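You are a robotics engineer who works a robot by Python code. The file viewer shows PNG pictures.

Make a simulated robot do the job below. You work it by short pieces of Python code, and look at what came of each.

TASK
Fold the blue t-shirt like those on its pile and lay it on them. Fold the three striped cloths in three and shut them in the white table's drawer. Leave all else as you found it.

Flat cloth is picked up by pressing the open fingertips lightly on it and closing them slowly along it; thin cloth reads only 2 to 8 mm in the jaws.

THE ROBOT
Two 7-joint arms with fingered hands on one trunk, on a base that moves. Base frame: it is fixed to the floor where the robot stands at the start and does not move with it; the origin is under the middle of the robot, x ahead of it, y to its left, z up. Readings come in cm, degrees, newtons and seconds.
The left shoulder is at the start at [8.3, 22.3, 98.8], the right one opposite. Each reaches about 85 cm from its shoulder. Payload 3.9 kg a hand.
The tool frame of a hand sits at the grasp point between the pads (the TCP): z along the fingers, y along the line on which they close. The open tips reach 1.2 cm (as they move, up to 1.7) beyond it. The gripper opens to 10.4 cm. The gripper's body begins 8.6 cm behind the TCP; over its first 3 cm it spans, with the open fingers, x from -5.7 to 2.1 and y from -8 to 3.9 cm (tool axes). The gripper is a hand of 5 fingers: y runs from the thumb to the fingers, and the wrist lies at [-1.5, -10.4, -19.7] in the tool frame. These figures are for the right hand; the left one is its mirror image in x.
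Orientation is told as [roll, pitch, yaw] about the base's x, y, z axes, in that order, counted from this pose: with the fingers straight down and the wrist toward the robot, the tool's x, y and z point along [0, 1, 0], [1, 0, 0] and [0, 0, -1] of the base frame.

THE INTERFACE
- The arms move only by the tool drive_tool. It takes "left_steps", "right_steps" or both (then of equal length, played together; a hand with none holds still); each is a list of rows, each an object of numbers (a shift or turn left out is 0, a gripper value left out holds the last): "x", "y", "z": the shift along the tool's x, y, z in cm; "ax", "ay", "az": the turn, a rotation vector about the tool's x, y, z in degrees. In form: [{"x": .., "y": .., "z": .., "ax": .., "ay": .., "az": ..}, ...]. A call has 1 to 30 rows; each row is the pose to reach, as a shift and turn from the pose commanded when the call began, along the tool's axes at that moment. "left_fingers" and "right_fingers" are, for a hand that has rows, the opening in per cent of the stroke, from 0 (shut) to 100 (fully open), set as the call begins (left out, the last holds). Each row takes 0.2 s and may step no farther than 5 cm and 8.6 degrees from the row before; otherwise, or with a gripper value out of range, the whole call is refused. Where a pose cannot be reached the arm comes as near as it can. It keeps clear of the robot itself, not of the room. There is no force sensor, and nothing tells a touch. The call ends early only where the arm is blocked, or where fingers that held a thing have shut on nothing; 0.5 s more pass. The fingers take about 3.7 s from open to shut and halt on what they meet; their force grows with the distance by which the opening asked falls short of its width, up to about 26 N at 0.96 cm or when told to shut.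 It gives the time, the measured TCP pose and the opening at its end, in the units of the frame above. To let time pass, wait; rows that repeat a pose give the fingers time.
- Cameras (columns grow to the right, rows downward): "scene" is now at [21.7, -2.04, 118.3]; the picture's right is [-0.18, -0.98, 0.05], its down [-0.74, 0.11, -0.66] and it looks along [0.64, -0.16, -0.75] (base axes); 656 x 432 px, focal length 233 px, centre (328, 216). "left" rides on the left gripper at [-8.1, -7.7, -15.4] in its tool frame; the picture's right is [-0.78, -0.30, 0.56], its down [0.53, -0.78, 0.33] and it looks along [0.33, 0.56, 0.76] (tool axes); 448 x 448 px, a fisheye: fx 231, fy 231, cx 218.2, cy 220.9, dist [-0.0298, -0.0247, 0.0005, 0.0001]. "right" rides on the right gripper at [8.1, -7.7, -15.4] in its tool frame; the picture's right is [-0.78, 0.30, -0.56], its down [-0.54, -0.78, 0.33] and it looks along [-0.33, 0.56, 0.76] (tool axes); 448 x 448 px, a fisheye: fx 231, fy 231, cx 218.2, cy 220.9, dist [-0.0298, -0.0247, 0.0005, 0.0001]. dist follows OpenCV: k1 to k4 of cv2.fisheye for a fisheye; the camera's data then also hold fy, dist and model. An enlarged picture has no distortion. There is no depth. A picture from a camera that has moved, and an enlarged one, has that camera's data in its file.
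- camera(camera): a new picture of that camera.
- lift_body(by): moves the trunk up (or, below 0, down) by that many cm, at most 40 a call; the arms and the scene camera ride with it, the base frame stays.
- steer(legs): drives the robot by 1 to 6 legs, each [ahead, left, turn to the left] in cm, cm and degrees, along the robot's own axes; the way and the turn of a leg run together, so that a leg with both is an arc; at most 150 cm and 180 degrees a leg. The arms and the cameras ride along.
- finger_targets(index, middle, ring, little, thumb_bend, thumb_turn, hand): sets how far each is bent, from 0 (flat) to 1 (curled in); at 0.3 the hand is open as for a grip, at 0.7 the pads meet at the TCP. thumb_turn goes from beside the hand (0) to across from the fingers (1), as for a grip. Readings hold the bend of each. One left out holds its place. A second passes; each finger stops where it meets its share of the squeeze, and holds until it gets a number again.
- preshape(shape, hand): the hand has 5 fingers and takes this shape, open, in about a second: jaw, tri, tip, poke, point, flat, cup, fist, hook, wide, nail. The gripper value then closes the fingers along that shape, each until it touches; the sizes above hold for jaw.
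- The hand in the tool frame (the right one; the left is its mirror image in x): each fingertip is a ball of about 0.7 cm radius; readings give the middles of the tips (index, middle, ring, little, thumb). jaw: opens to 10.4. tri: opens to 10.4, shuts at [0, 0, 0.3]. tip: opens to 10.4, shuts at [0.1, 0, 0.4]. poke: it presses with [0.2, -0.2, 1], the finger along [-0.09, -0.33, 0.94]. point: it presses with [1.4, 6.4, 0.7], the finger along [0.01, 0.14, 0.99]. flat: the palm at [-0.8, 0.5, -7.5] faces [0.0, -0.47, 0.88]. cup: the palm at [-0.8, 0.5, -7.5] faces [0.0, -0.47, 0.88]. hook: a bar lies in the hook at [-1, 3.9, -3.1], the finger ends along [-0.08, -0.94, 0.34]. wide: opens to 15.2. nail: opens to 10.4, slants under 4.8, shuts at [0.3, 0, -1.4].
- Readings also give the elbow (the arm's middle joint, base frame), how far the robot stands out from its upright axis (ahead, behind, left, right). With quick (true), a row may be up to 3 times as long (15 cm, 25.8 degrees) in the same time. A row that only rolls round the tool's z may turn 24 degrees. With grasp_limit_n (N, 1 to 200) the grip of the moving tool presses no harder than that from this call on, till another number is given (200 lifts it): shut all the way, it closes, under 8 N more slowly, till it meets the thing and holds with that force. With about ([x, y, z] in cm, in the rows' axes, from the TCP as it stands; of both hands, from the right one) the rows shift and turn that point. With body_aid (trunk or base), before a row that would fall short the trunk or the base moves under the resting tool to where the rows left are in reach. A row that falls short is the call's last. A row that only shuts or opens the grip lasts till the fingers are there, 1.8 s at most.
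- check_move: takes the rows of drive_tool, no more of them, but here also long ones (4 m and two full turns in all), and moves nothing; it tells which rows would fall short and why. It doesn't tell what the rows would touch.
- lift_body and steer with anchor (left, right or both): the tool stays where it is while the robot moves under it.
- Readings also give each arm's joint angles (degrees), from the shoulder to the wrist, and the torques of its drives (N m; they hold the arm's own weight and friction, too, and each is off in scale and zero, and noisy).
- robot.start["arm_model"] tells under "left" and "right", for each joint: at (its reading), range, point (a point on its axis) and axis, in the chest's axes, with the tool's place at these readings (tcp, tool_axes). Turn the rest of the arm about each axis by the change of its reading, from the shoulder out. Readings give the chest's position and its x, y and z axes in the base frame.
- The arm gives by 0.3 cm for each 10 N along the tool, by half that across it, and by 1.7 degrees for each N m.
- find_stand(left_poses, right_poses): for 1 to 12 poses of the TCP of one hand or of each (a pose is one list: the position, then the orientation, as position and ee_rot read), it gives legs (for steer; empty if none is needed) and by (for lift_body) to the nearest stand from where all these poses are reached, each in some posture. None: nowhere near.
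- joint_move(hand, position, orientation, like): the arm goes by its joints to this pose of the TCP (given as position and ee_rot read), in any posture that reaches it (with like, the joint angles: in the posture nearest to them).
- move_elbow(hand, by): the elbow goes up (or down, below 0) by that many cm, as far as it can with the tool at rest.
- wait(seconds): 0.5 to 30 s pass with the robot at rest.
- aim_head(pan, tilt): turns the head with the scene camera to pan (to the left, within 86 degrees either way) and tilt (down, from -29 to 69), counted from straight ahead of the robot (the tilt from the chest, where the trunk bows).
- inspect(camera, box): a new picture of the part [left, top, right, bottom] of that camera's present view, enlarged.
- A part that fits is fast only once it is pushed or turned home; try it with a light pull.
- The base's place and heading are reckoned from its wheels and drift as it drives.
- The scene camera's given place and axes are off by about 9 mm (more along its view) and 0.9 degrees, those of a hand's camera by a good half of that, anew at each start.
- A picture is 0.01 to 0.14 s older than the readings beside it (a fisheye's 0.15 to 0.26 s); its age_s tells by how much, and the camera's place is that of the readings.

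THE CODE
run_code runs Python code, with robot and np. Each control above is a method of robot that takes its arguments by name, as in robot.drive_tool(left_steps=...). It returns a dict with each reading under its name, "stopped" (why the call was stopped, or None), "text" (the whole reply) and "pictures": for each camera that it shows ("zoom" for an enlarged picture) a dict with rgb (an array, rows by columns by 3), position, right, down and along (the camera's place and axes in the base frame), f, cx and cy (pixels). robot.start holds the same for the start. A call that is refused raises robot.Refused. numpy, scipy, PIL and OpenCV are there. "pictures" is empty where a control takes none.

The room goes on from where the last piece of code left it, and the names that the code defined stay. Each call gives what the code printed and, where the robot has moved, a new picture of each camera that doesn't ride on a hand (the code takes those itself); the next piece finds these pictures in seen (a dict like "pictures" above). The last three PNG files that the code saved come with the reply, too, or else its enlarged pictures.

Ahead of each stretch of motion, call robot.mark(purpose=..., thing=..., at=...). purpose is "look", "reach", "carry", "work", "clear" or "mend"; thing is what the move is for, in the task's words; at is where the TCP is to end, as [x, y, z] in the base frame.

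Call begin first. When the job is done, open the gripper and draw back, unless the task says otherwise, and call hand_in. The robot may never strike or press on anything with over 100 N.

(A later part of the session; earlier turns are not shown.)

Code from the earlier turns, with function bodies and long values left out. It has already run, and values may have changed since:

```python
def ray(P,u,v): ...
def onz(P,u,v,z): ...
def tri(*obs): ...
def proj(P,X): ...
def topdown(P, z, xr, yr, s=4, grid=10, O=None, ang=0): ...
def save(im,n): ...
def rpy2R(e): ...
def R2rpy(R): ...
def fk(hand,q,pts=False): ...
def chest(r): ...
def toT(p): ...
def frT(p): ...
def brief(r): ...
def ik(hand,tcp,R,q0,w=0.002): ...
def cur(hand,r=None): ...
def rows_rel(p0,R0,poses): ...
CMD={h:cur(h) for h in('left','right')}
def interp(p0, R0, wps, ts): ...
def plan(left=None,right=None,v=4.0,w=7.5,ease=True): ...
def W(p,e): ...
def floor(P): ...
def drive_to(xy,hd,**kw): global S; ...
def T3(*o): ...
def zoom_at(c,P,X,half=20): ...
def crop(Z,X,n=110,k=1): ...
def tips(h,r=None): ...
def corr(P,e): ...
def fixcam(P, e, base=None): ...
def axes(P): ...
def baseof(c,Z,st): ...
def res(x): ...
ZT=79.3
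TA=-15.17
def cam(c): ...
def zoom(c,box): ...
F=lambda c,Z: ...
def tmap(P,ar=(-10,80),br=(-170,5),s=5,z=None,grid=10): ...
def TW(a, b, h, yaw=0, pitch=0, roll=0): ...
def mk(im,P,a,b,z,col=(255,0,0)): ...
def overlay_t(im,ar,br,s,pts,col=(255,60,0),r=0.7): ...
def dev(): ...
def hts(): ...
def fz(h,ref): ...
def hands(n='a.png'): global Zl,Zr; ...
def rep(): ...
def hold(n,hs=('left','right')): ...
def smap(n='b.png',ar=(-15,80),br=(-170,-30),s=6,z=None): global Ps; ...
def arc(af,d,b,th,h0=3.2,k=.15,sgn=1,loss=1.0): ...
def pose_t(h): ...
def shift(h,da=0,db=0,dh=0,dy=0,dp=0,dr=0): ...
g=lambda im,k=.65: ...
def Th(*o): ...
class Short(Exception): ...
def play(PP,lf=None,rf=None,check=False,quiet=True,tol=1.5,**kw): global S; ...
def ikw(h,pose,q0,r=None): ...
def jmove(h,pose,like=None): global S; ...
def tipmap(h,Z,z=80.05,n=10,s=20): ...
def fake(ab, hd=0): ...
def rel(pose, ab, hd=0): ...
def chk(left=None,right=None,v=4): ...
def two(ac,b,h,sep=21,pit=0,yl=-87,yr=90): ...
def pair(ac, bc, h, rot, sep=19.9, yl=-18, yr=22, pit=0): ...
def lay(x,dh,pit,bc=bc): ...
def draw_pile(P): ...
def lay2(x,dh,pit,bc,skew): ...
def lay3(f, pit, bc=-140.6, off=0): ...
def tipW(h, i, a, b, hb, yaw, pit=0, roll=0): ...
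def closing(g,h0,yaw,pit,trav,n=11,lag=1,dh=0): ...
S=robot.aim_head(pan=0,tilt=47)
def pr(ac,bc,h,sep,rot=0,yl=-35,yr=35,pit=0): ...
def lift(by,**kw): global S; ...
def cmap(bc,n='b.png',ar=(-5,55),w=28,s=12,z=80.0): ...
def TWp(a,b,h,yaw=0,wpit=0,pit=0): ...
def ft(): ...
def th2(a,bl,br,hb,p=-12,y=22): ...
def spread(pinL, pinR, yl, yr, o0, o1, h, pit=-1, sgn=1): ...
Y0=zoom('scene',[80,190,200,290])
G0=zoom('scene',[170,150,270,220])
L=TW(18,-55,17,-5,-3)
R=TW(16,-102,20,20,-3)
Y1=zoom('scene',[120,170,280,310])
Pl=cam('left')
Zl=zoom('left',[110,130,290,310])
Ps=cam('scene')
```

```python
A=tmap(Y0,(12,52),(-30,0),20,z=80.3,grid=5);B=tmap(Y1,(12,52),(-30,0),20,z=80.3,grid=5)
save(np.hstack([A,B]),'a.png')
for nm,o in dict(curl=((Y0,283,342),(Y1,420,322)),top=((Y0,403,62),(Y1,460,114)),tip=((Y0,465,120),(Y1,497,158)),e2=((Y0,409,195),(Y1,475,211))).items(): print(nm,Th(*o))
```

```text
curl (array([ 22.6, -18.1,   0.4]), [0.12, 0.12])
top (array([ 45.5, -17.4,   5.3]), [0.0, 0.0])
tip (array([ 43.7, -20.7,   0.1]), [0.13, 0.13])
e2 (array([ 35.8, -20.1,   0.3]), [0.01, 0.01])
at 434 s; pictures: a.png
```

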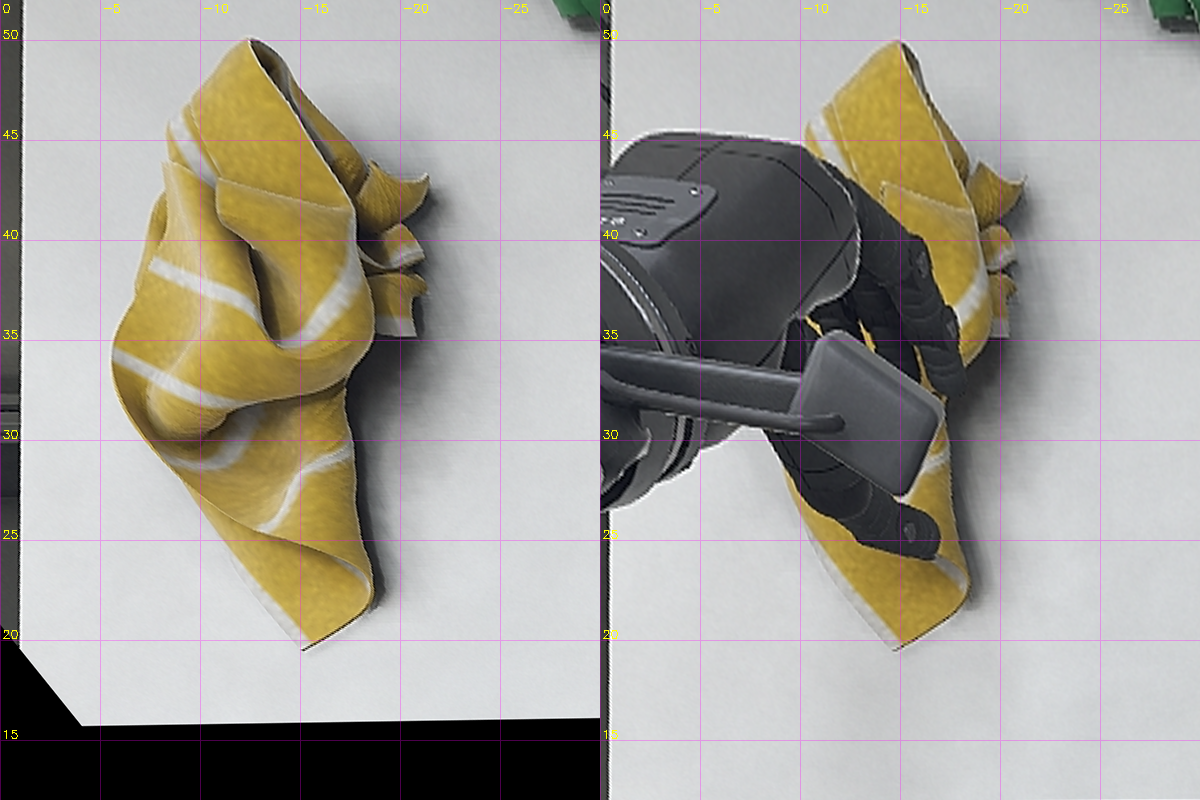

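```python
robot.mark(purpose='reach',thing='yellow striped cloth',at=[float(x) for x in frT([39,-14,ZT+8])])
drive_to(frT([-20,-33]),TA)
print(toT(S['left_position']),toT(S['right_position']))
Y2=zoom('scene',[190,180,320,290]);save(Y2['rgb'],'a.png')
G2=zoom('scene',[280,155,380,221]);save(G2['rgb'],'b.png')
```

```text
t 436.1 stopped None base [41.74, -19.9, -15.0] chest [39.57, -19.39, 121.61] bow 0.8 travel [-33.0, 6.1] out [45.0, 35.0, 60.0, 61.0]
  left [85.68, -7.19, 96.29] [0.0, -3.1, -20.6] open 4.39 q [47.1, 68.7, -55.8, 136.6, 40.4, -74.0, 60.3] elbow [67.1, 27.2, 113.11]
  right [71.16, -51.85, 99.48] [-0.2, -3.1, 4.8] open 4.46 q [49.4, 75.7, -52.4, 139.8, 54.1, -65.5, 45.5] elbow [37.3, -74.4, 116.2]
[18.73 -9.12 96.29] [ 16.4  -56.02  99.48]
at 436 s; pictures: scene, a.png, b.png
```

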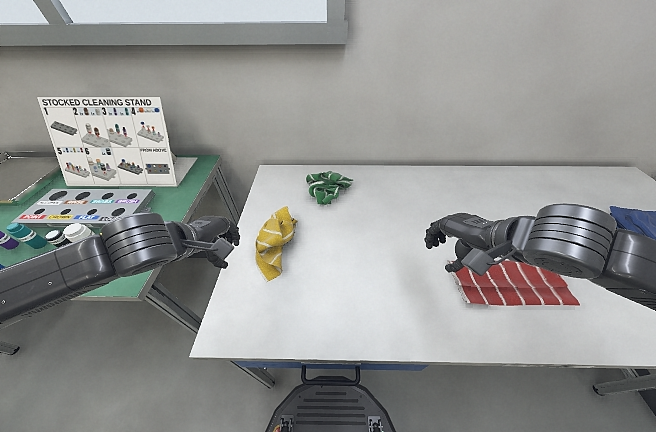

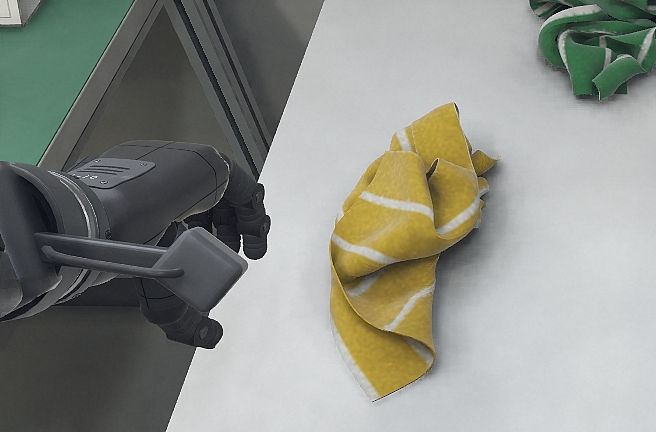

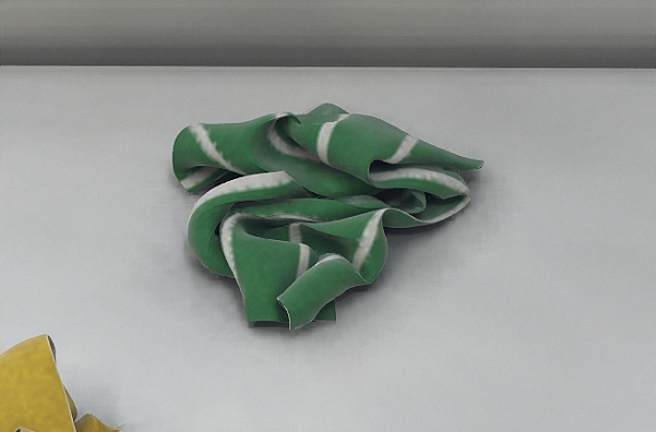

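```python
Y3=zoom('scene',[245,200,315,256]);save(Y3['rgb'],'a.png')
Pl=cam('left')
uv=proj(Pl,np.array([frT([38,-14,84])]))[0];print(uv)
Zl=zoom('left',[int(uv[0]-50),int(uv[1]-50),int(uv[0]+50),int(uv[1]+50)]);save(g(Zl['rgb']),'b.png')
from PIL import Image
save(np.array(Image.fromarray(Y0['rgb'][40:260,180:480]).resize((900,660),Image.BICUBIC)),'c.png')
```

```text
[241.62 173.63]
at 436 s; pictures: a.png, b.png, c.png
```

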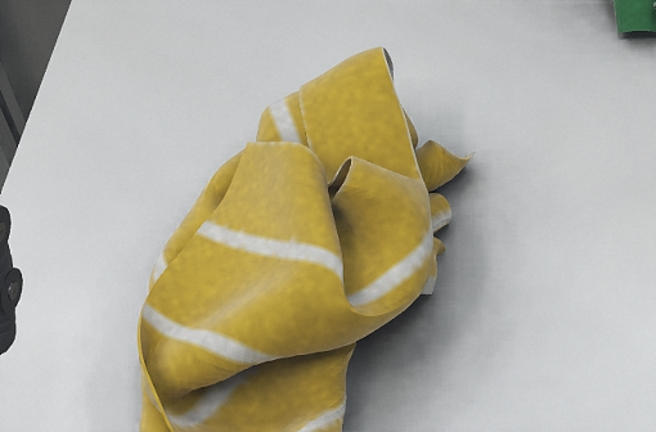

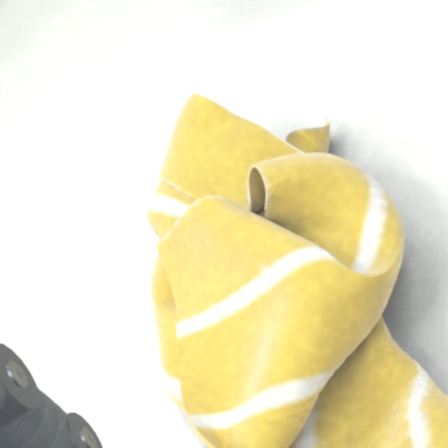

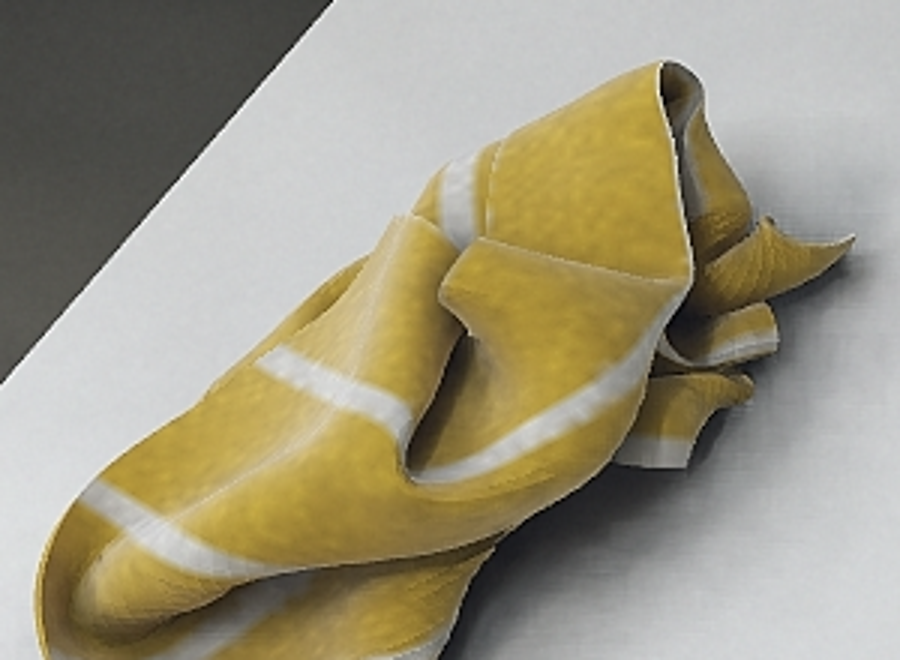

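```python
y0=lambda u,v:(Y0,180+u/3,40+v/3)
print('B',Th(y0(394,214),(Y3,248,143),(Zl,159,246)))
print('B2',Th(y0(425,220),(Y3,300,145),(Zl,205,198)))
print('s5 edge',Th(y0(258,358),(Y3,200,229),(Zl,177,329)))
print('s4 edge',Th(y0(85,488),(Y3,144,311),(Zl,190,421)))
print('s5 in',Th(y0(400,420),(Y3,335,262),(Zl,322,251)))
print('loop',Th(y0(481,238),(Y3,351,157),(Zl,254,166)))
print('top',Th(y0(662,62),(Y3,383,48),(Zl,195,95)))
print('A',Th((Y0,204,381),(Y2,372,402)),toT(onz(Y2,372,402,80.0)))
```

```text
B (array([ 40.8, -12.1,   4.3]), [0.1, 0.08, 0.09])
B2 (array([ 39.1, -14.9,   6.1]), [0.02, 0.02, 0.02])
s5 edge (array([ 36.4, -10.7,   3.8]), [0.04, 0.09, 0.12])
s4 edge (array([32. , -9.4,  4.1]), [0.04, 0.15, 0.12])
s5 in (array([ 33.4, -17.2,   5.4]), [0.12, 0.08, 0.04])
loop (array([ 38.1, -17.3,   6.6]), [0.04, 0.07, 0.05])
top (array([ 45.5, -17.3,   5.4]), [0.06, 0.15, 0.11])
A (array([ 19.9, -14.2,   0.1]), [0.0, 0.0]) [ 19.61 -14.34  80.  ]
at 436 s; pictures: none, as the robot has not moved
```

```python
robot.mark(purpose='reach',thing='yellow striped cloth',at=[float(x) for x in frT([38.25,-13.7,ZT+5])])
R=[TW(30,-30,17,50,-3),TW(38.25,-13.7,10,68,-3)]
L=[TW(16,-8,15,-15,-2),TW(14,-7,13,-22,-1)]
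chk(right=R+[TW(38.25,-13.7,5,68,-3)])
play(plan(left=L,right=R,v=4.5),rf=40,quiet=False)
Zr=zoom('right',[128,170,288,330]);save(g(Zr['rgb']),'a.png')
Y4=zoom('scene',[235,190,335,270]);save(Y4['rgb'],'b.png')
```

```text
right hand would fall short: row 14, 15 (row 14: joint 2 at its end (1 is at the shoulder); short by 1.9 cm and 0.0 degrees; the last pose is in reach with the trunk moved by -15.0 cm; with body_aid the robot looks for a place from which the rows are in reach)
t 439.8 stopped None base [41.74, -19.91, -15.0] chest [39.72, -19.24, 121.7] bow 0.9 travel [-33.0, 6.1] out [65.0, 35.0, 62.0, 29.0]
  left [81.62, -3.92, 92.35] [0.0, -1.1, -37.2] open 4.39 q [39.1, 82.3, -59.4, 137.8, 44.2, -50.6, 44.4] elbow [61.9, 30.9, 117.5]
  right [103.41, -16.75, 89.22] [0.1, -3.2, 52.6] open 4.29 q [76.2, -23.3, -81.5, 10.7, 101.9, -47.8, -46.5] elbow [68.9, -35.2, 114.6]
at 440 s; pictures: scene, a.png, b.png
```

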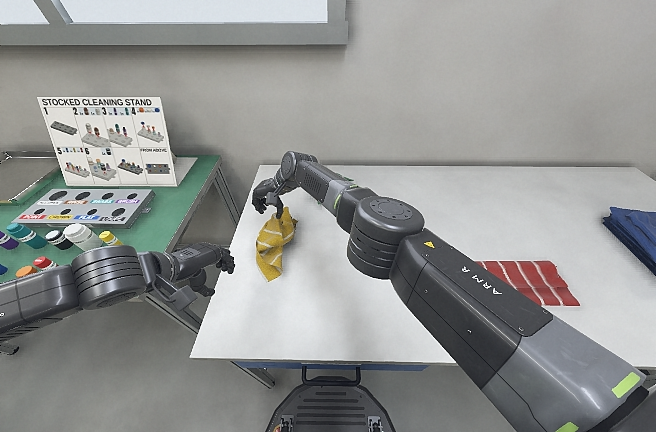

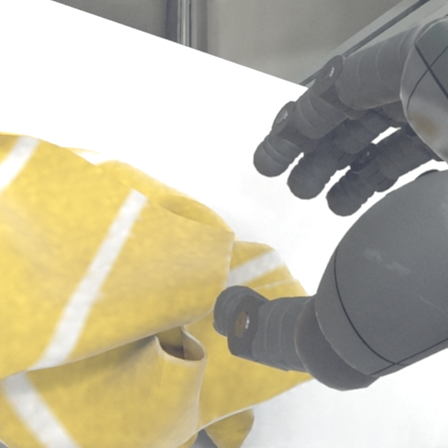

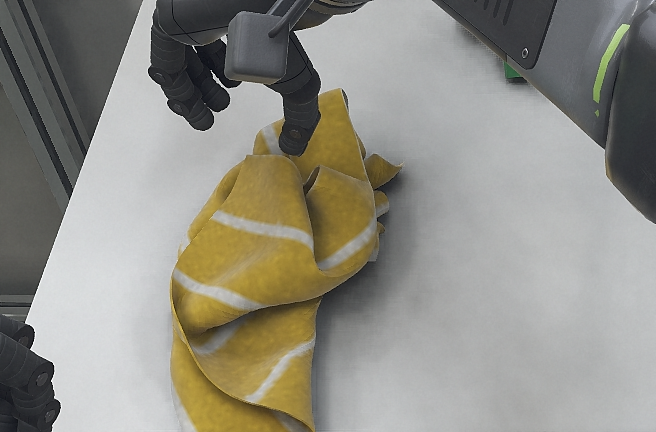

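```python
print('B',Th((Zr,235,235),(Y4,246,155)),'s5',Th((Zr,141,193),(Y4,214,215)))
print(toT(np.array(tips('right'))[0]) if True else '')
for t in tips('right'): 
    q=toT(t);print(q[:2].round(1),round(q[2]-ZT,1))
```

```text
B (array([ 40.4, -12.3,   4.8]), [0.02, 0.02]) s5 (array([ 36.3, -10.8,   4. ]), [0.08, 0.08])
[ 38.87 -10.86  89.04]
[ 38.9 -10.9] 9.7
[ 40.4 -11.6] 9.8
[ 42. -12.] 10.0
[ 43.5 -12.6] 11.3
[ 37.2 -16.4] 9.4
at 440 s; pictures: none, as the robot has not moved
```

```python
lift(-4.9)
print(pose_t('right'),pose_t('left'))
play(hold(7,('right',)),rf=0,grasp_limit_n=6);ft()
Zr=zoom('right',[128,170,288,330]);save(g(Zr['rgb']),'a.png')
Y4=zoom('scene',[225,170,335,260]);save(Y4['rgb'],'b.png')
```

```text
t 441.0 stopped None base [41.74, -19.91, -15.0] chest [40.55, -19.48, 116.63] bow 2.6 travel [-28.1, 11.0] out [65.0, 38.0, 62.0, 29.0]
  left [81.55, -3.85, 87.56] [-0.1, -1.1, -37.2] open 4.39 q [24.1, 82.6, -42.0, 139.6, 44.8, -51.8, 43.1] elbow [61.7, 31.1, 111.9]
  right [103.36, -16.81, 84.48] [0.1, -3.1, 52.9] open 4.29 q [68.4, -20.8, -41.5, 26.1, 53.8, -56.6, -39.0] elbow [69.0, -37.2, 105.5]
[np.float64(38.30964474895603), np.float64(-13.774992530262429), np.float64(5.180000000000007), np.float64(68.07000000000001), np.float64(-3.099999999999998), np.float64(0.09999999999999377)] [np.float64(13.868220928731262), np.float64(-6.973926316781695), np.float64(8.260000000000005), np.float64(-22.030000000000005), np.float64(-1.1000000000000079), np.float64(-0.10000000000000014)]
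 L [[-0.59, 2.98, 0.41], [1.16, 2.98, 0.44], [0.0, -2.98, 0.26]] 4.39 
 R [[0.65, 0.32, 0.47], [-1.16, 0.16, 0.51], [-0.21, -0.99, 0.44]] 0.0
at 445 s; pictures: scene, a.png, b.png
```

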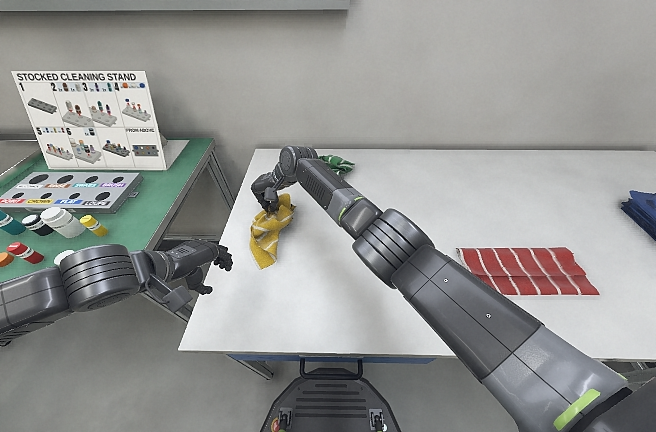

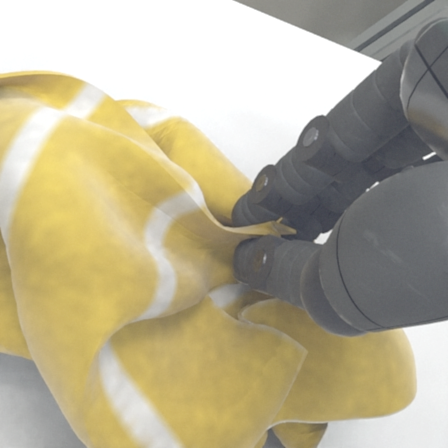

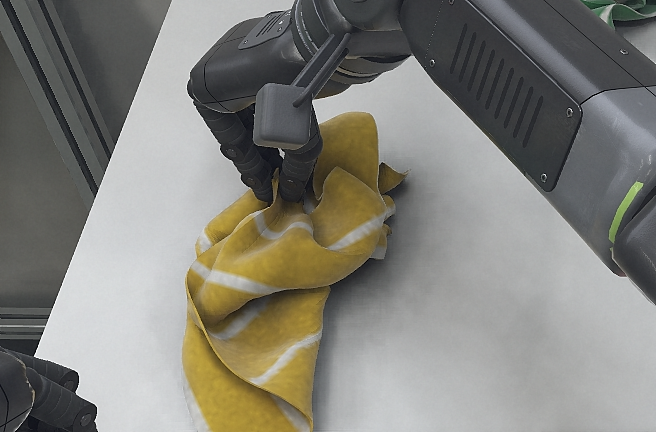

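```python
robot.mark(purpose='work',thing='yellow striped cloth',at=[float(x) for x in frT([28,-31,ZT+15])])
play(plan(right=[TW(37,-15,10,66,-3),TW(32,-23,15,52,-3),TW(28,-31,15,38,-3)],v=3),quiet=False);ft()
Y4=zoom('scene',[220,170,370,290]);save(Y4['rgb'],'b.png')
Zl=zoom('left',[160,130,340,310]);save(g(Zl['rgb']),'a.png')
```

```text
t 447.1 stopped None base [41.74, -19.91, -15.0] chest [40.49, -19.58, 116.72] bow 2.6 travel [-28.1, 11.0] out [53.0, 38.0, 62.0, 40.0]
  left [81.56, -3.84, 87.47] [-0.2, -1.1, -37.1] open 4.39 q [23.9, 82.7, -42.2, 139.3, 44.6, -51.3, 43.0] elbow [61.6, 31.1, 112.0]
  right [88.79, -30.73, 94.23] [-0.1, -2.8, 22.7] open 0.0 q [63.3, 21.6, -60.4, 106.9, 44.9, -79.9, 33.0] elbow [62.4, -59.6, 102.3]
 L [[-0.59, 2.98, 0.41], [1.16, 2.98, 0.44], [0.0, -2.98, 0.26]] 4.39 
 R [[0.65, 0.32, 0.47], [-1.16, 0.16, 0.51], [-0.21, -0.99, 0.44]] 0.0
at 447 s; pictures: scene, b.png, a.png
```

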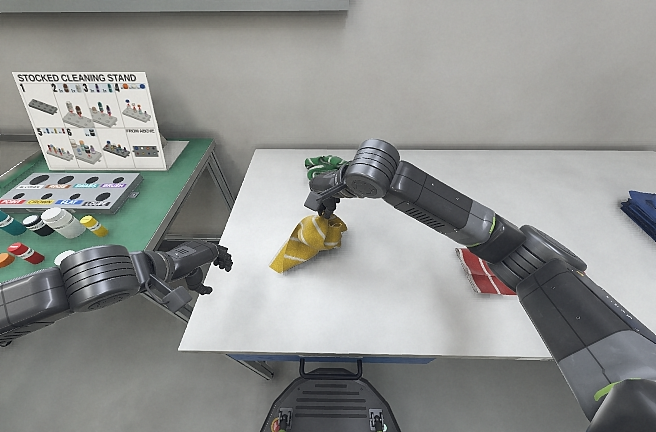

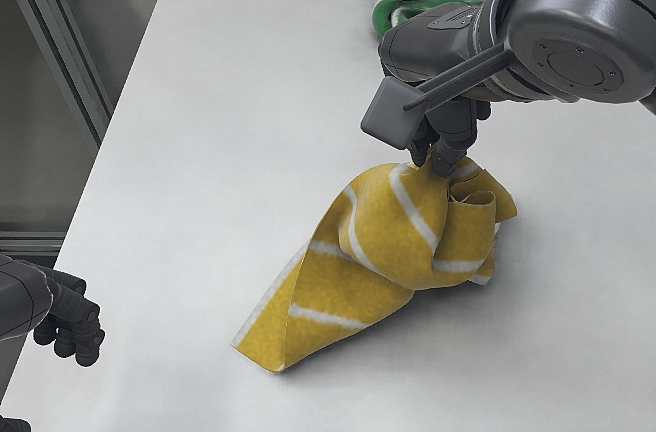

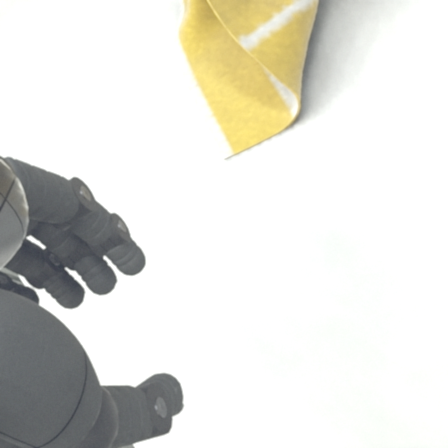

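```python
Zr=zoom('right',[108,170,308,370]);save(g(Zr['rgb']),'a.png')
Pl=cam('left');uv=proj(Pl,np.array([CMD['right'][0]-[0,0,5]]))[0];print(uv)
Zl2=zoom('left',[int(uv[0]-55),max(0,int(uv[1]-55)),int(uv[0]+55),int(uv[1]+55)]);save(g(Zl2['rgb']),'b.png')
Y5=zoom('scene',[285,195,365,260]);save(Y5['rgb'],'c.png')
```

```text
[259.64  53.86]
at 447 s; pictures: a.png, b.png, c.png
```

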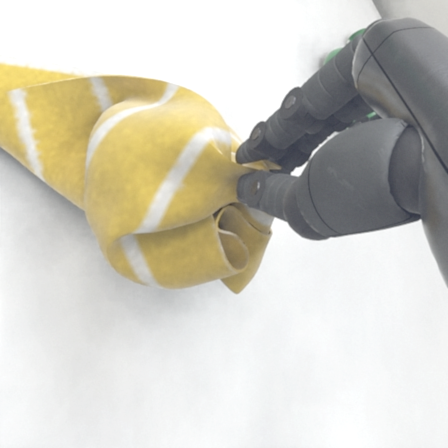

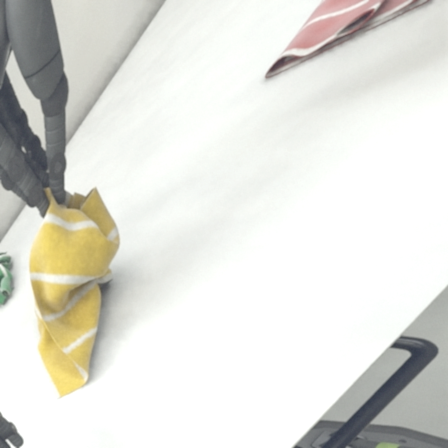

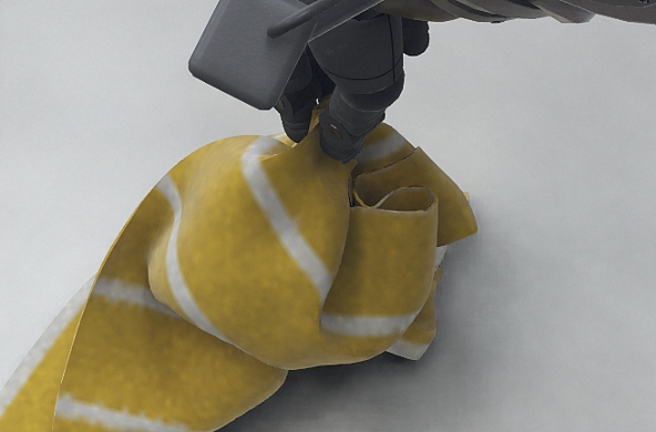

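```python
A=zoom('right',[180,215,260,295]);B=zoom('left',[197,30,247,80]);save(np.hstack([g(A['rgb']),g(B['rgb'])]),'a.png')
print(S['right_fingertips']);print([k for k in S if 'right' in k]);print(S.get('right_finger bends'))
```

```text
[[0.65, 0.32, 0.47], [-1.16, 0.16, 0.51], [-2.68, -0.04, 0.05], [-4.31, 0.29, -1.27], [-0.21, -0.99, 0.44]]
['right_position', 'right_ee_rot', 'right_opening', 'right_shape', 'right_bend', 'right_fingertips', 'right_joint angles', 'right_joint torques', 'right_elbow', "right joints allow a turn about the tool's z of"]
None
at 447 s; pictures: a.png
```

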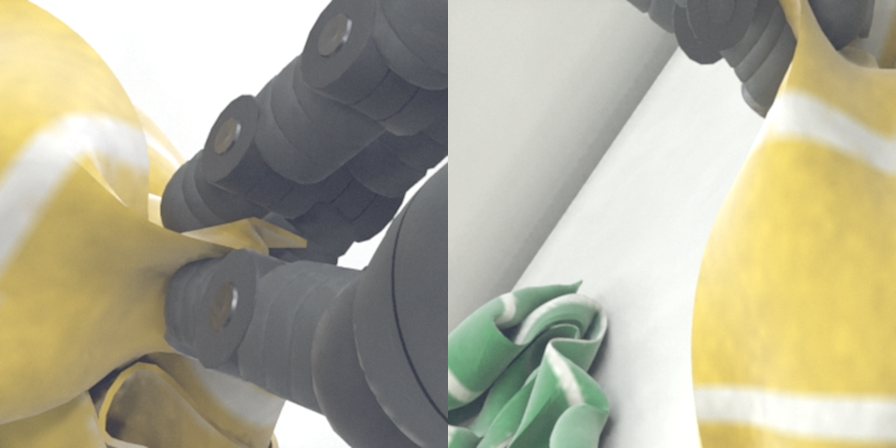

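```python
print(S['right_bend'])
robot.mark(purpose='mend',thing='yellow striped cloth',at=[float(x) for x in CMD['right'][0]])
S=robot.finger_targets(hand='right',middle=0.52,ring=0.52,little=0.52)
print(S['right_bend'],S['right_fingertips'])
Zr=zoom('right',[108,170,308,370]);save(g(Zr['rgb']),'a.png')
Y5=zoom('scene',[260,190,380,280]);save(Y5['rgb'],'c.png')
```

```text
[0.69, 0.71, 0.72, 0.72, 0.7, 1.0]
[0.69, 0.64, 0.68, 0.63, 0.7, 1.0] [[0.65, 0.32, 0.47], [-1.0, 1.44, 0.49], [-2.66, 0.99, 0.01], [-4.35, 1.64, -1.1], [-0.17, -0.88, 0.26]]
at 450 s; pictures: scene, a.png, c.png
```

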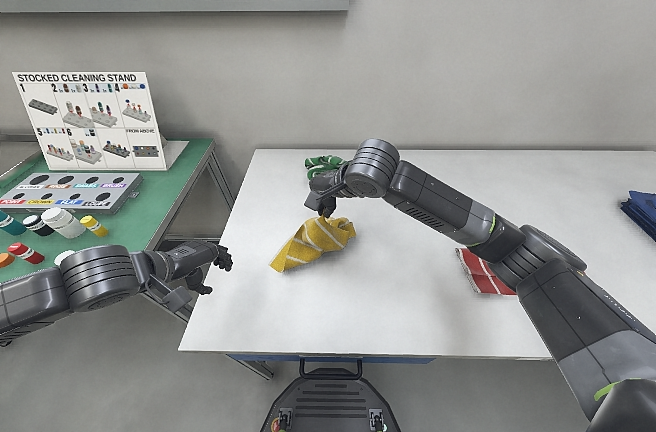

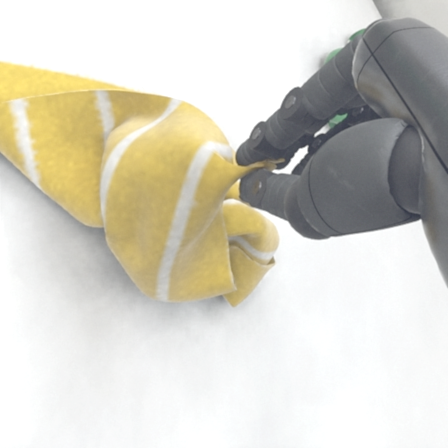

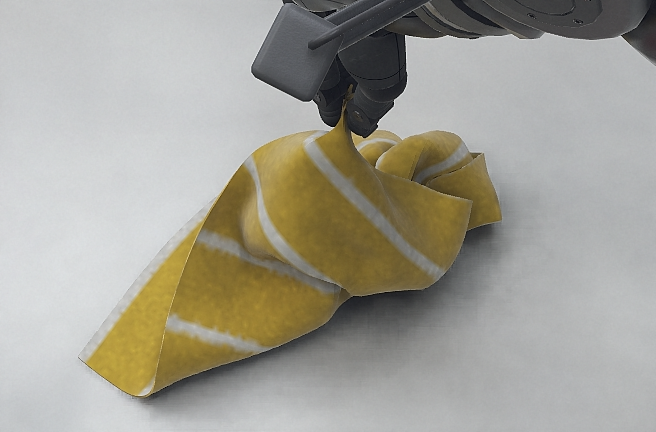

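```python
S=robot.finger_targets(hand='right',middle=0.8,ring=0.72,little=0.72)
print(S['right_bend'],S['right_fingertips'])
Y5=zoom('scene',[255,200,365,285]);Zl=zoom('left',[200,90,330,220])
A=tmap(Y5,(10,36),(-36,-10),24,z=80.1,grid=5);B=tmap(Zl,(10,36),(-36,-10),24,z=80.1,grid=5)
save(np.hstack([A,B]),'a.png');save(Y5['rgb'],'b.png');save(Zl['rgb'],'c.png')
```

```text
[0.7, 0.66, 0.62, 0.62, 0.7, 1.0] [[0.65, 0.32, 0.47], [-1.12, 1.58, -0.01], [-2.88, 1.83, 0.03], [-4.44, 1.9, -1.21], [-0.31, -0.92, 0.36]]
at 454 s; pictures: scene, a.png, b.png, c.png
```

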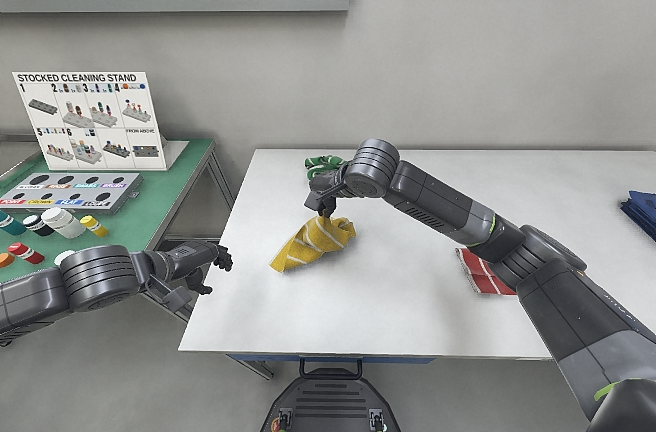

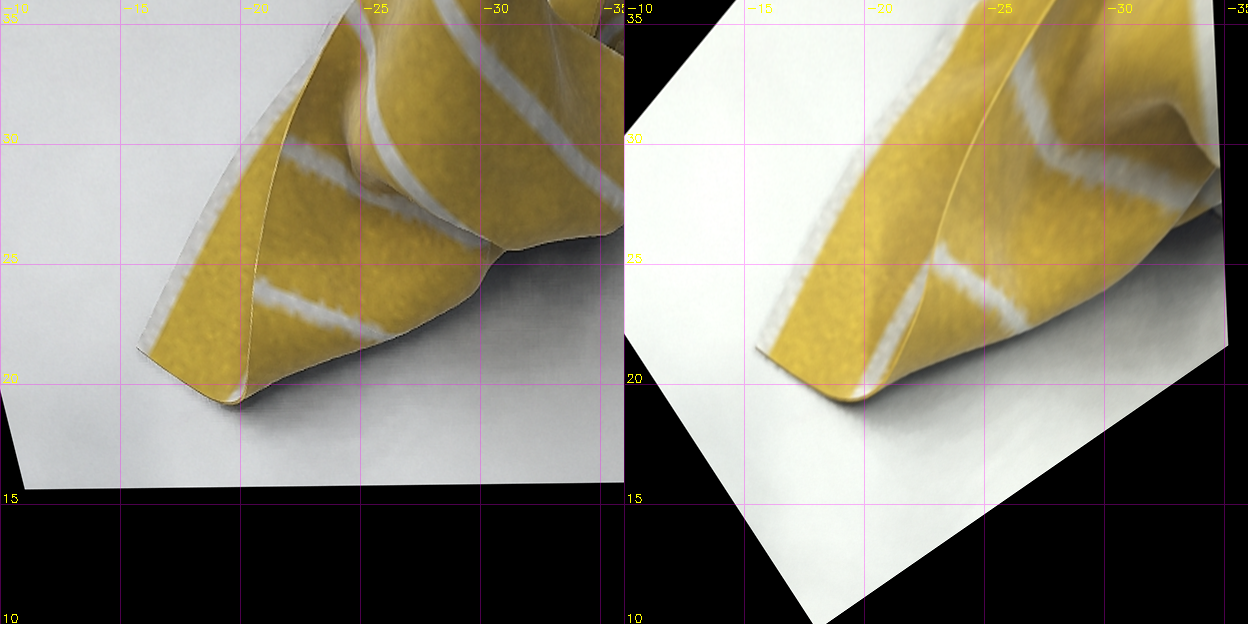

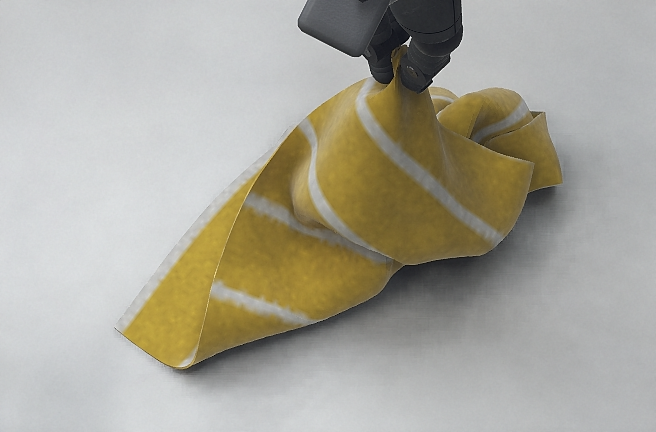

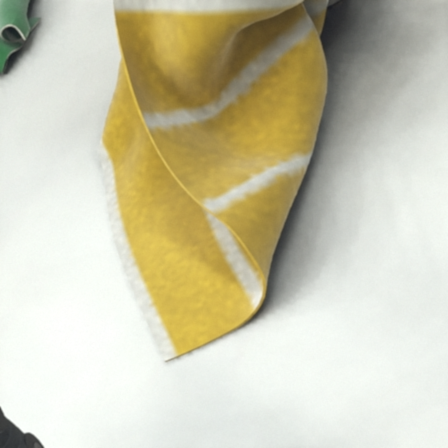

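```python
robot.mark(purpose='reach',thing='yellow striped cloth',at=[float(x) for x in frT([24.15,-18.55,ZT+1.4])])
play(plan(left=[TW(22.5,-16,6.5,-28,-1),TW(24.15,-18.5,3.6,-29,-1),TW(24.15,-18.55,1.4,-29,-1)],v=[3.5,2,1]),lf=42,quiet=False);print(hts(),dev());print(S['right_fingertips'])
Zl=zoom('left',[160,190,300,330]);save(g(Zl['rgb']),'a.png')
```

```text
t 456.3 stopped None base [41.73, -19.91, -15.0] chest [40.39, -19.69, 116.74] bow 2.6 travel [-28.1, 11.0] out [54.0, 38.0, 52.0, 40.0]
  left [88.48, -17.84, 81.16] [0.1, -0.9, -44.0] open 4.49 q [36.7, 45.0, -51.6, 115.9, 37.1, -65.1, 28.3] elbow [69.9, 18.3, 97.2]
  right [88.79, -30.79, 94.25] [-0.1, -2.8, 22.7] open 0.0 q [63.4, 21.5, -60.4, 106.6, 45.0, -79.8, 32.8] elbow [62.5, -59.5, 102.3]
{'left': 1.86, 'right': 14.95} {'left': array([ 0.04, -0.13,  0.46]), 'right': array([-0.11, -0.05, -0.05])}
[[0.65, 0.32, 0.47], [-1.08, -0.14, -0.97], [-2.67, 0.33, -0.32], [-4.11, 0.58, -1.43], [-0.31, -0.92, 0.36]]
at 456 s; pictures: scene, a.png
```

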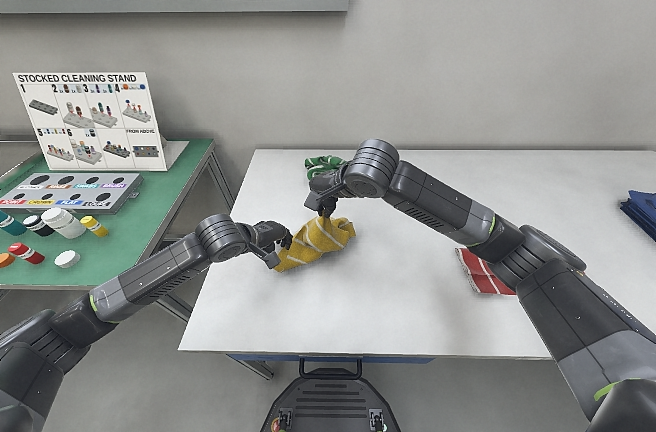

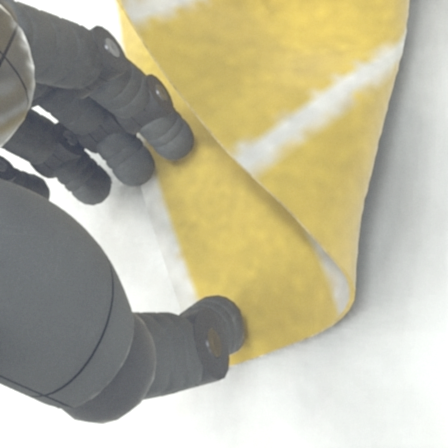

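```python
play(hold(7,('left',)),lf=0,grasp_limit_n=6);ft();print(hts())
Zl=zoom('left',[160,190,300,330]);Zr=zoom('right',[148,190,288,330]);save(np.hstack([g(Zl['rgb']),g(Zr['rgb'])]),'a.png')
```

```text
L [[-0.59, -0.18, 0.25], [1.09, -0.13, 0.26], [0.12, -1.83, 0.15]] 0.03 
 R [[0.65, 0.32, 0.47], [-1.14, -0.13, -1.04], [-0.31, -0.92, 0.36]] 0.0
{'left': 1.85, 'right': 14.98}
at 460 s; pictures: scene, a.png
```

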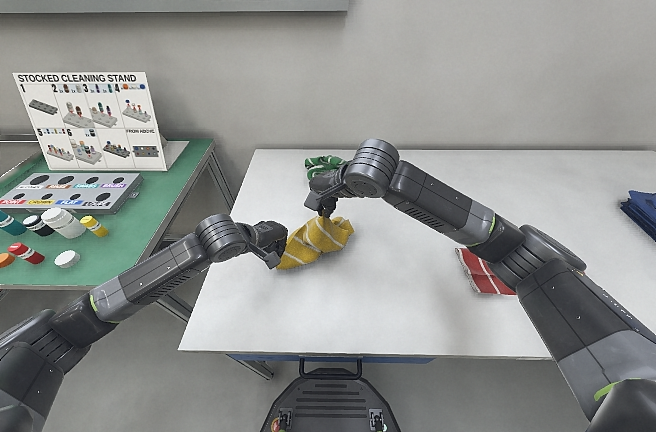

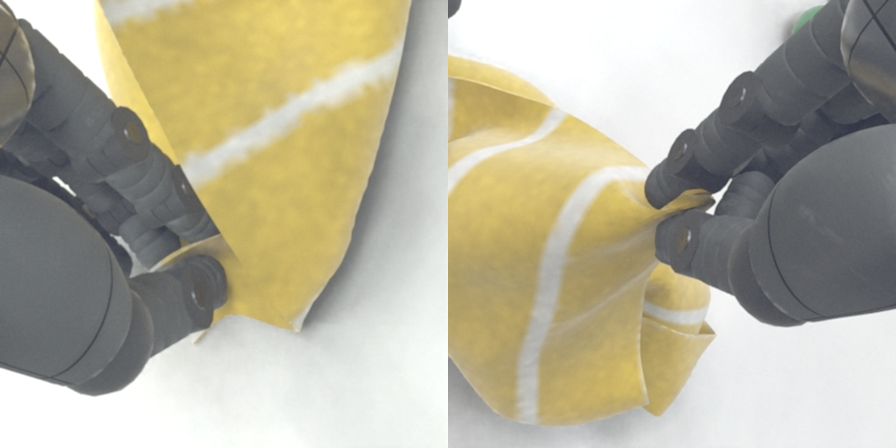

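```python
robot.mark(purpose='work',thing='yellow striped cloth',at=[float(x) for x in frT([44,-37,ZT+41])])
L=[TW(23.5,-17.5,7,-29,-1),TW(25,-17,20,-30,-1)]+[pr(33,-38,36,24)[0],pr(44,-49,41,24.8)[0]]
R=[TW(28,-33,17,37,-3),TW(27,-39,24,35,-2)]+[pr(33,-38,36,24)[1],pr(44,-49,41,24.8)[1]]
play(plan(left=L,right=R,v=[2.5,3.5,4,3.5]),quiet=False);ft()
Y5=zoom('scene',[280,60,500,260]);save(Y5['rgb'],'b.png');hands()
```

```text
t 464.2 stopped None base [41.74, -19.91, -15.0] chest [40.67, -19.97, 116.65] bow 2.7 travel [-28.1, 11.0] out [70.0, 38.0, 28.0, 44.0]
  left [103.02, -40.58, 120.07] [0.2, 0.1, -50.1] open 0.0 q [107.1, -5.3, -55.5, 31.9, 67.9, -82.4, 0.7] elbow [78.9, -11.8, 125.8]
  right [96.26, -64.33, 120.22] [-0.1, -0.3, 19.8] open 0.0 q [100.6, 28.3, -42.9, 44.5, 70.3, -94.8, -22.2] elbow [62.8, -63.7, 122.1]
 L [[-0.59, -0.18, 0.25], [1.13, -0.19, 0.33], [-0.02, -1.7, 0.22]] 0.0 
 R [[0.65, 0.32, 0.47], [-1.14, -0.13, -1.04], [-0.31, -0.92, 0.36]] 0.0
at 465 s; pictures: scene, b.png, a.png
```

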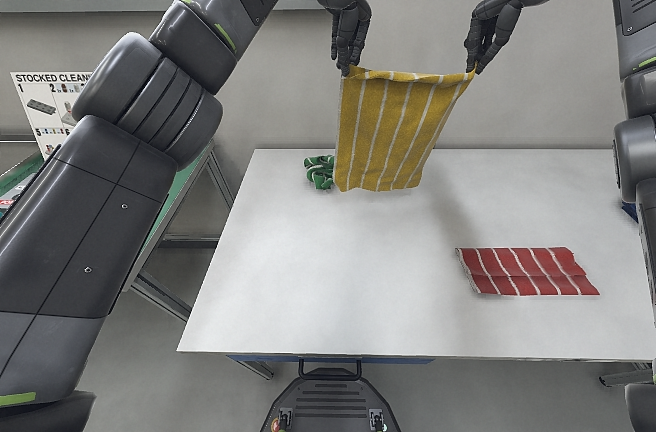

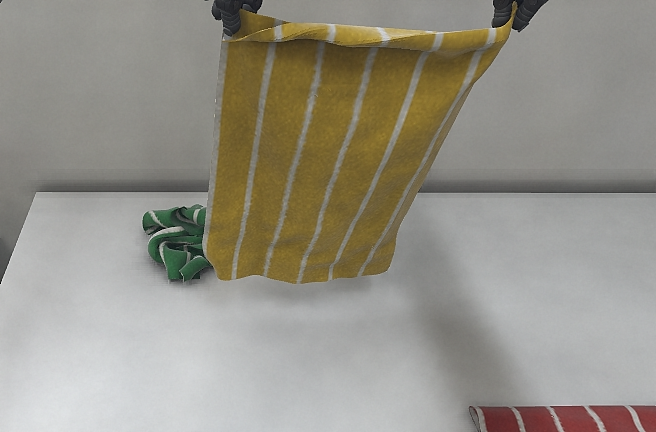

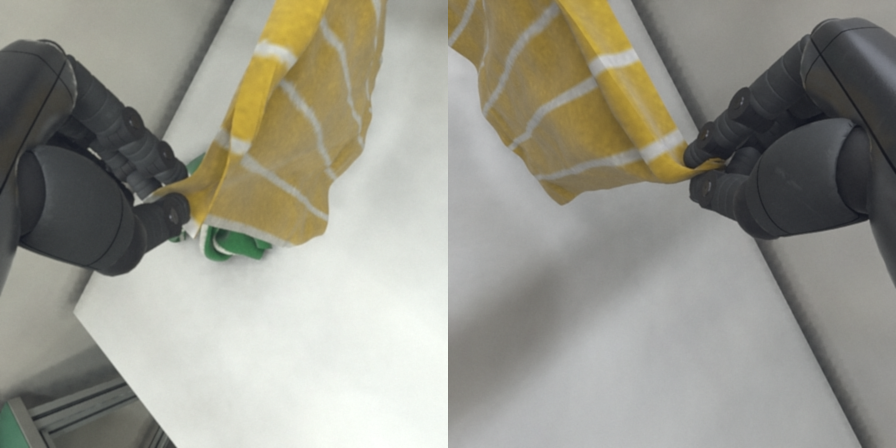

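```python
Y6=zoom('scene',[325,150,445,210]);save(Y6['rgb'],'b.png')
Zl=zoom('left',[215,170,335,290]);Zr=zoom('right',[80,160,200,280]);save(np.hstack([Zl['rgb'],Zr['rgb']]),'a.png')
```

```text
at 467 s; pictures: b.png, a.png
```

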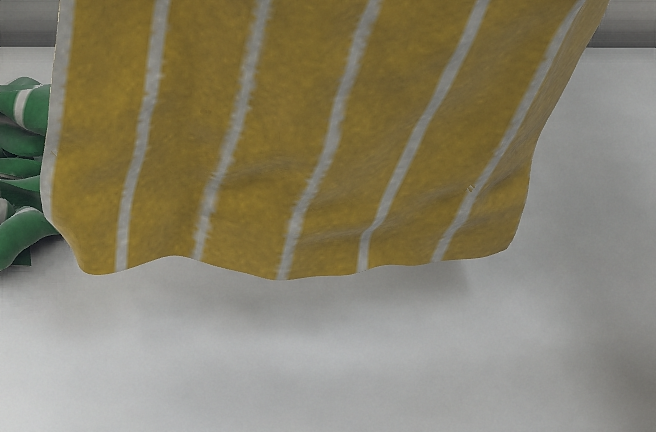

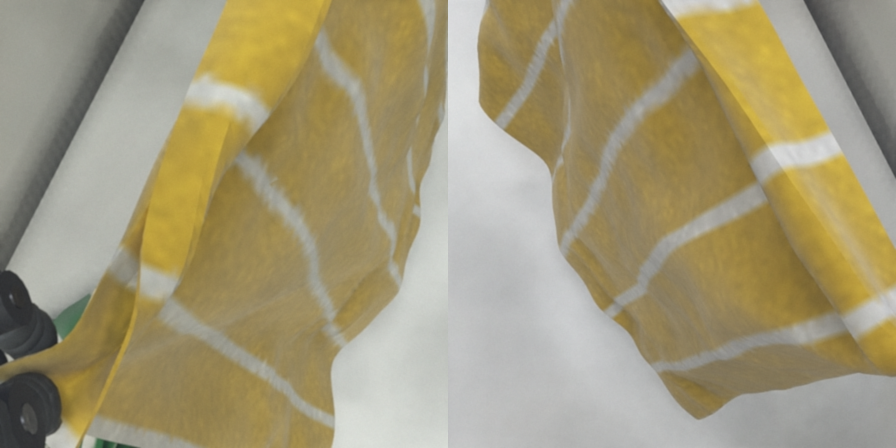

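```python
print('s1',Th((Y6,121,271),(Zl,333,424),(Zr,50,124)))
print('s2',Th((Y6,199,260),(Zl,342,346),(Zr,106,175)))
print('s3',Th((Y6,283,279),(Zl,399,286),(Zr,114,253)))
print('s5',Th((Y6,437,261),(Zr,206,371)))
print('c',Th((Y6,509,249),(Zr,253,418)))
```

```text
s1 (array([ 43.9, -37.8,   7.5]), [0.13, 0.15, 0.18])
s2 (array([ 45.5, -42.2,   7.2]), [0.36, 0.16, 0.44])
s3 (array([ 44.1, -47. ,   6.7]), [0.16, 0.17, 0.19])
s5 (array([ 46.1, -56.3,   6.2]), [0.01, 0.01])
c (array([ 47.4, -60.7,   6.1]), [0.15, 0.15])
at 467 s; pictures: none, as the robot has not moved
```

```python
robot.mark(purpose='work',thing='yellow striped cloth',at=[float(x) for x in frT([7,-36.3,ZT+5])])
pts=[pr(45,-49,37,25.4),pr(36,-49,28,25.5),pr(23.5,-49,17.5,25.5),pr(13,-49,9,25.5),pr(7,-49,5,25.5)]
play(plan(left=[p[0] for p in pts],right=[p[1] for p in pts],v=[2.5,2.8,3,2.8,2]),quiet=False);ft()
Z=cmap(-49,'b.png',ar=(-5,55),w=28,s=14);hands()
```

```text
t 472.8 stopped None base [41.74, -19.91, -15.0] chest [40.33, -19.91, 116.64] bow 2.6 travel [-28.1, 11.0] out [36.0, 38.0, 39.0, 62.0]
  left [67.37, -30.44, 84.12] [0.1, 0.3, -50.0] open 0.0 q [59.2, 21.8, -92.4, 134.6, 21.9, -90.0, 71.7] elbow [77.8, 4.0, 99.3]
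  right [60.5, -54.98, 84.19] [0.0, -0.2, 19.8] open 0.0 q [19.0, 99.7, -56.2, 140.9, 37.3, -24.9, 37.9] elbow [30.0, -73.8, 120.6]
 L [[-0.59, -0.17, 0.28], [1.13, -0.19, 0.33], [-0.02, -1.7, 0.22]] 0.0 
 R [[0.65, 0.32, 0.47], [-1.03, -0.35, -1.13], [-0.31, -0.92, 0.36]] 0.0
at 473 s; pictures: scene, b.png, a.png
```

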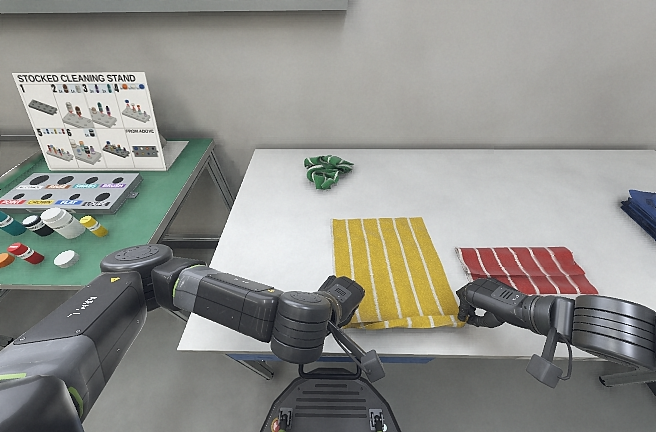

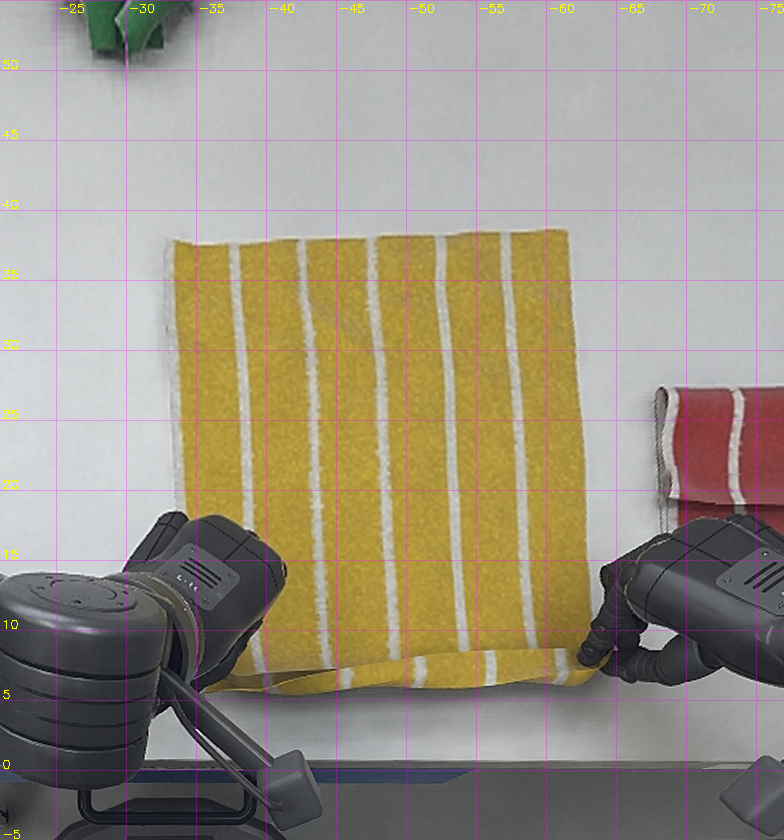

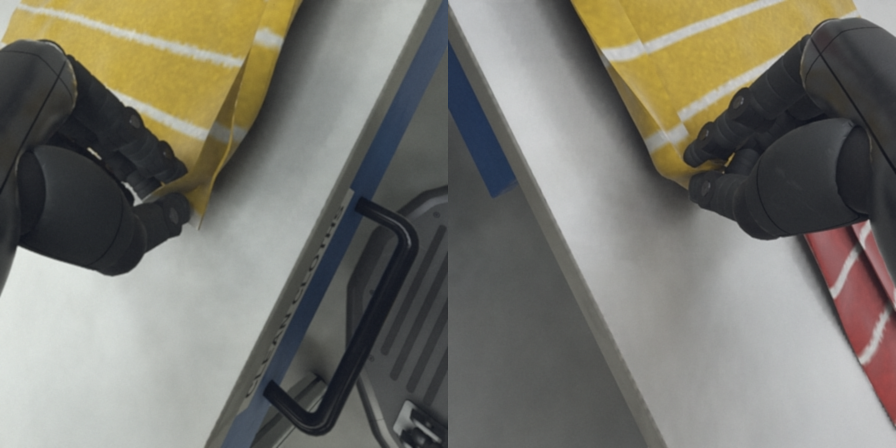

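```python
robot.mark(purpose='work',thing='yellow striped cloth',at=[float(x) for x in frT([20,-35.5,ZT+3.6])])
L=[TWp(8.5,-36.1,8.3,-35,0),TWp(12.5,-35.9,9.6,-33,5),TWp(16.8,-35.7,7.4,-30,11),TWp(19.8,-35.5,3.8,-28,15)]
R=[TWp(9,-61.6,9.8,35,0),TWp(13.8,-61.4,11.8,33,6),TWp(19.5,-61.2,8.8,30,14),TWp(23.2,-61.0,3.8,28,20)]
play(plan(left=L,right=R,v=[2,2.2,2.2,1.6]),quiet=False);ft()
Z=cmap(-49,'b.png',ar=(0,45),w=24,s=16);hands()
```

```text
t 476.5 stopped None base [41.74, -19.91, -15.0] chest [40.47, -19.92, 116.69] bow 2.6 travel [-28.1, 11.0] out [51.0, 38.0, 39.0, 57.0]
  left [80.0, -33.08, 82.87] [-6.8, 13.4, -43.9] open 0.0 q [64.3, 22.4, -79.9, 106.1, 49.4, -76.4, 55.1] elbow [79.3, 4.0, 102.2]
  right [76.31, -58.52, 83.05] [9.5, 17.6, 14.2] open 0.0 q [38.3, 55.2, -38.7, 102.1, 70.1, -77.8, 6.6] elbow [44.1, -70.9, 101.5]
 L [[-0.59, -0.17, 0.28], [1.13, -0.19, 0.33], [-0.02, -1.7, 0.22]] 0.0 
 R [[0.65, 0.32, 0.47], [-1.03, -0.35, -1.13], [-0.31, -0.92, 0.36]] 0.0
at 477 s; pictures: scene, b.png, a.png
```

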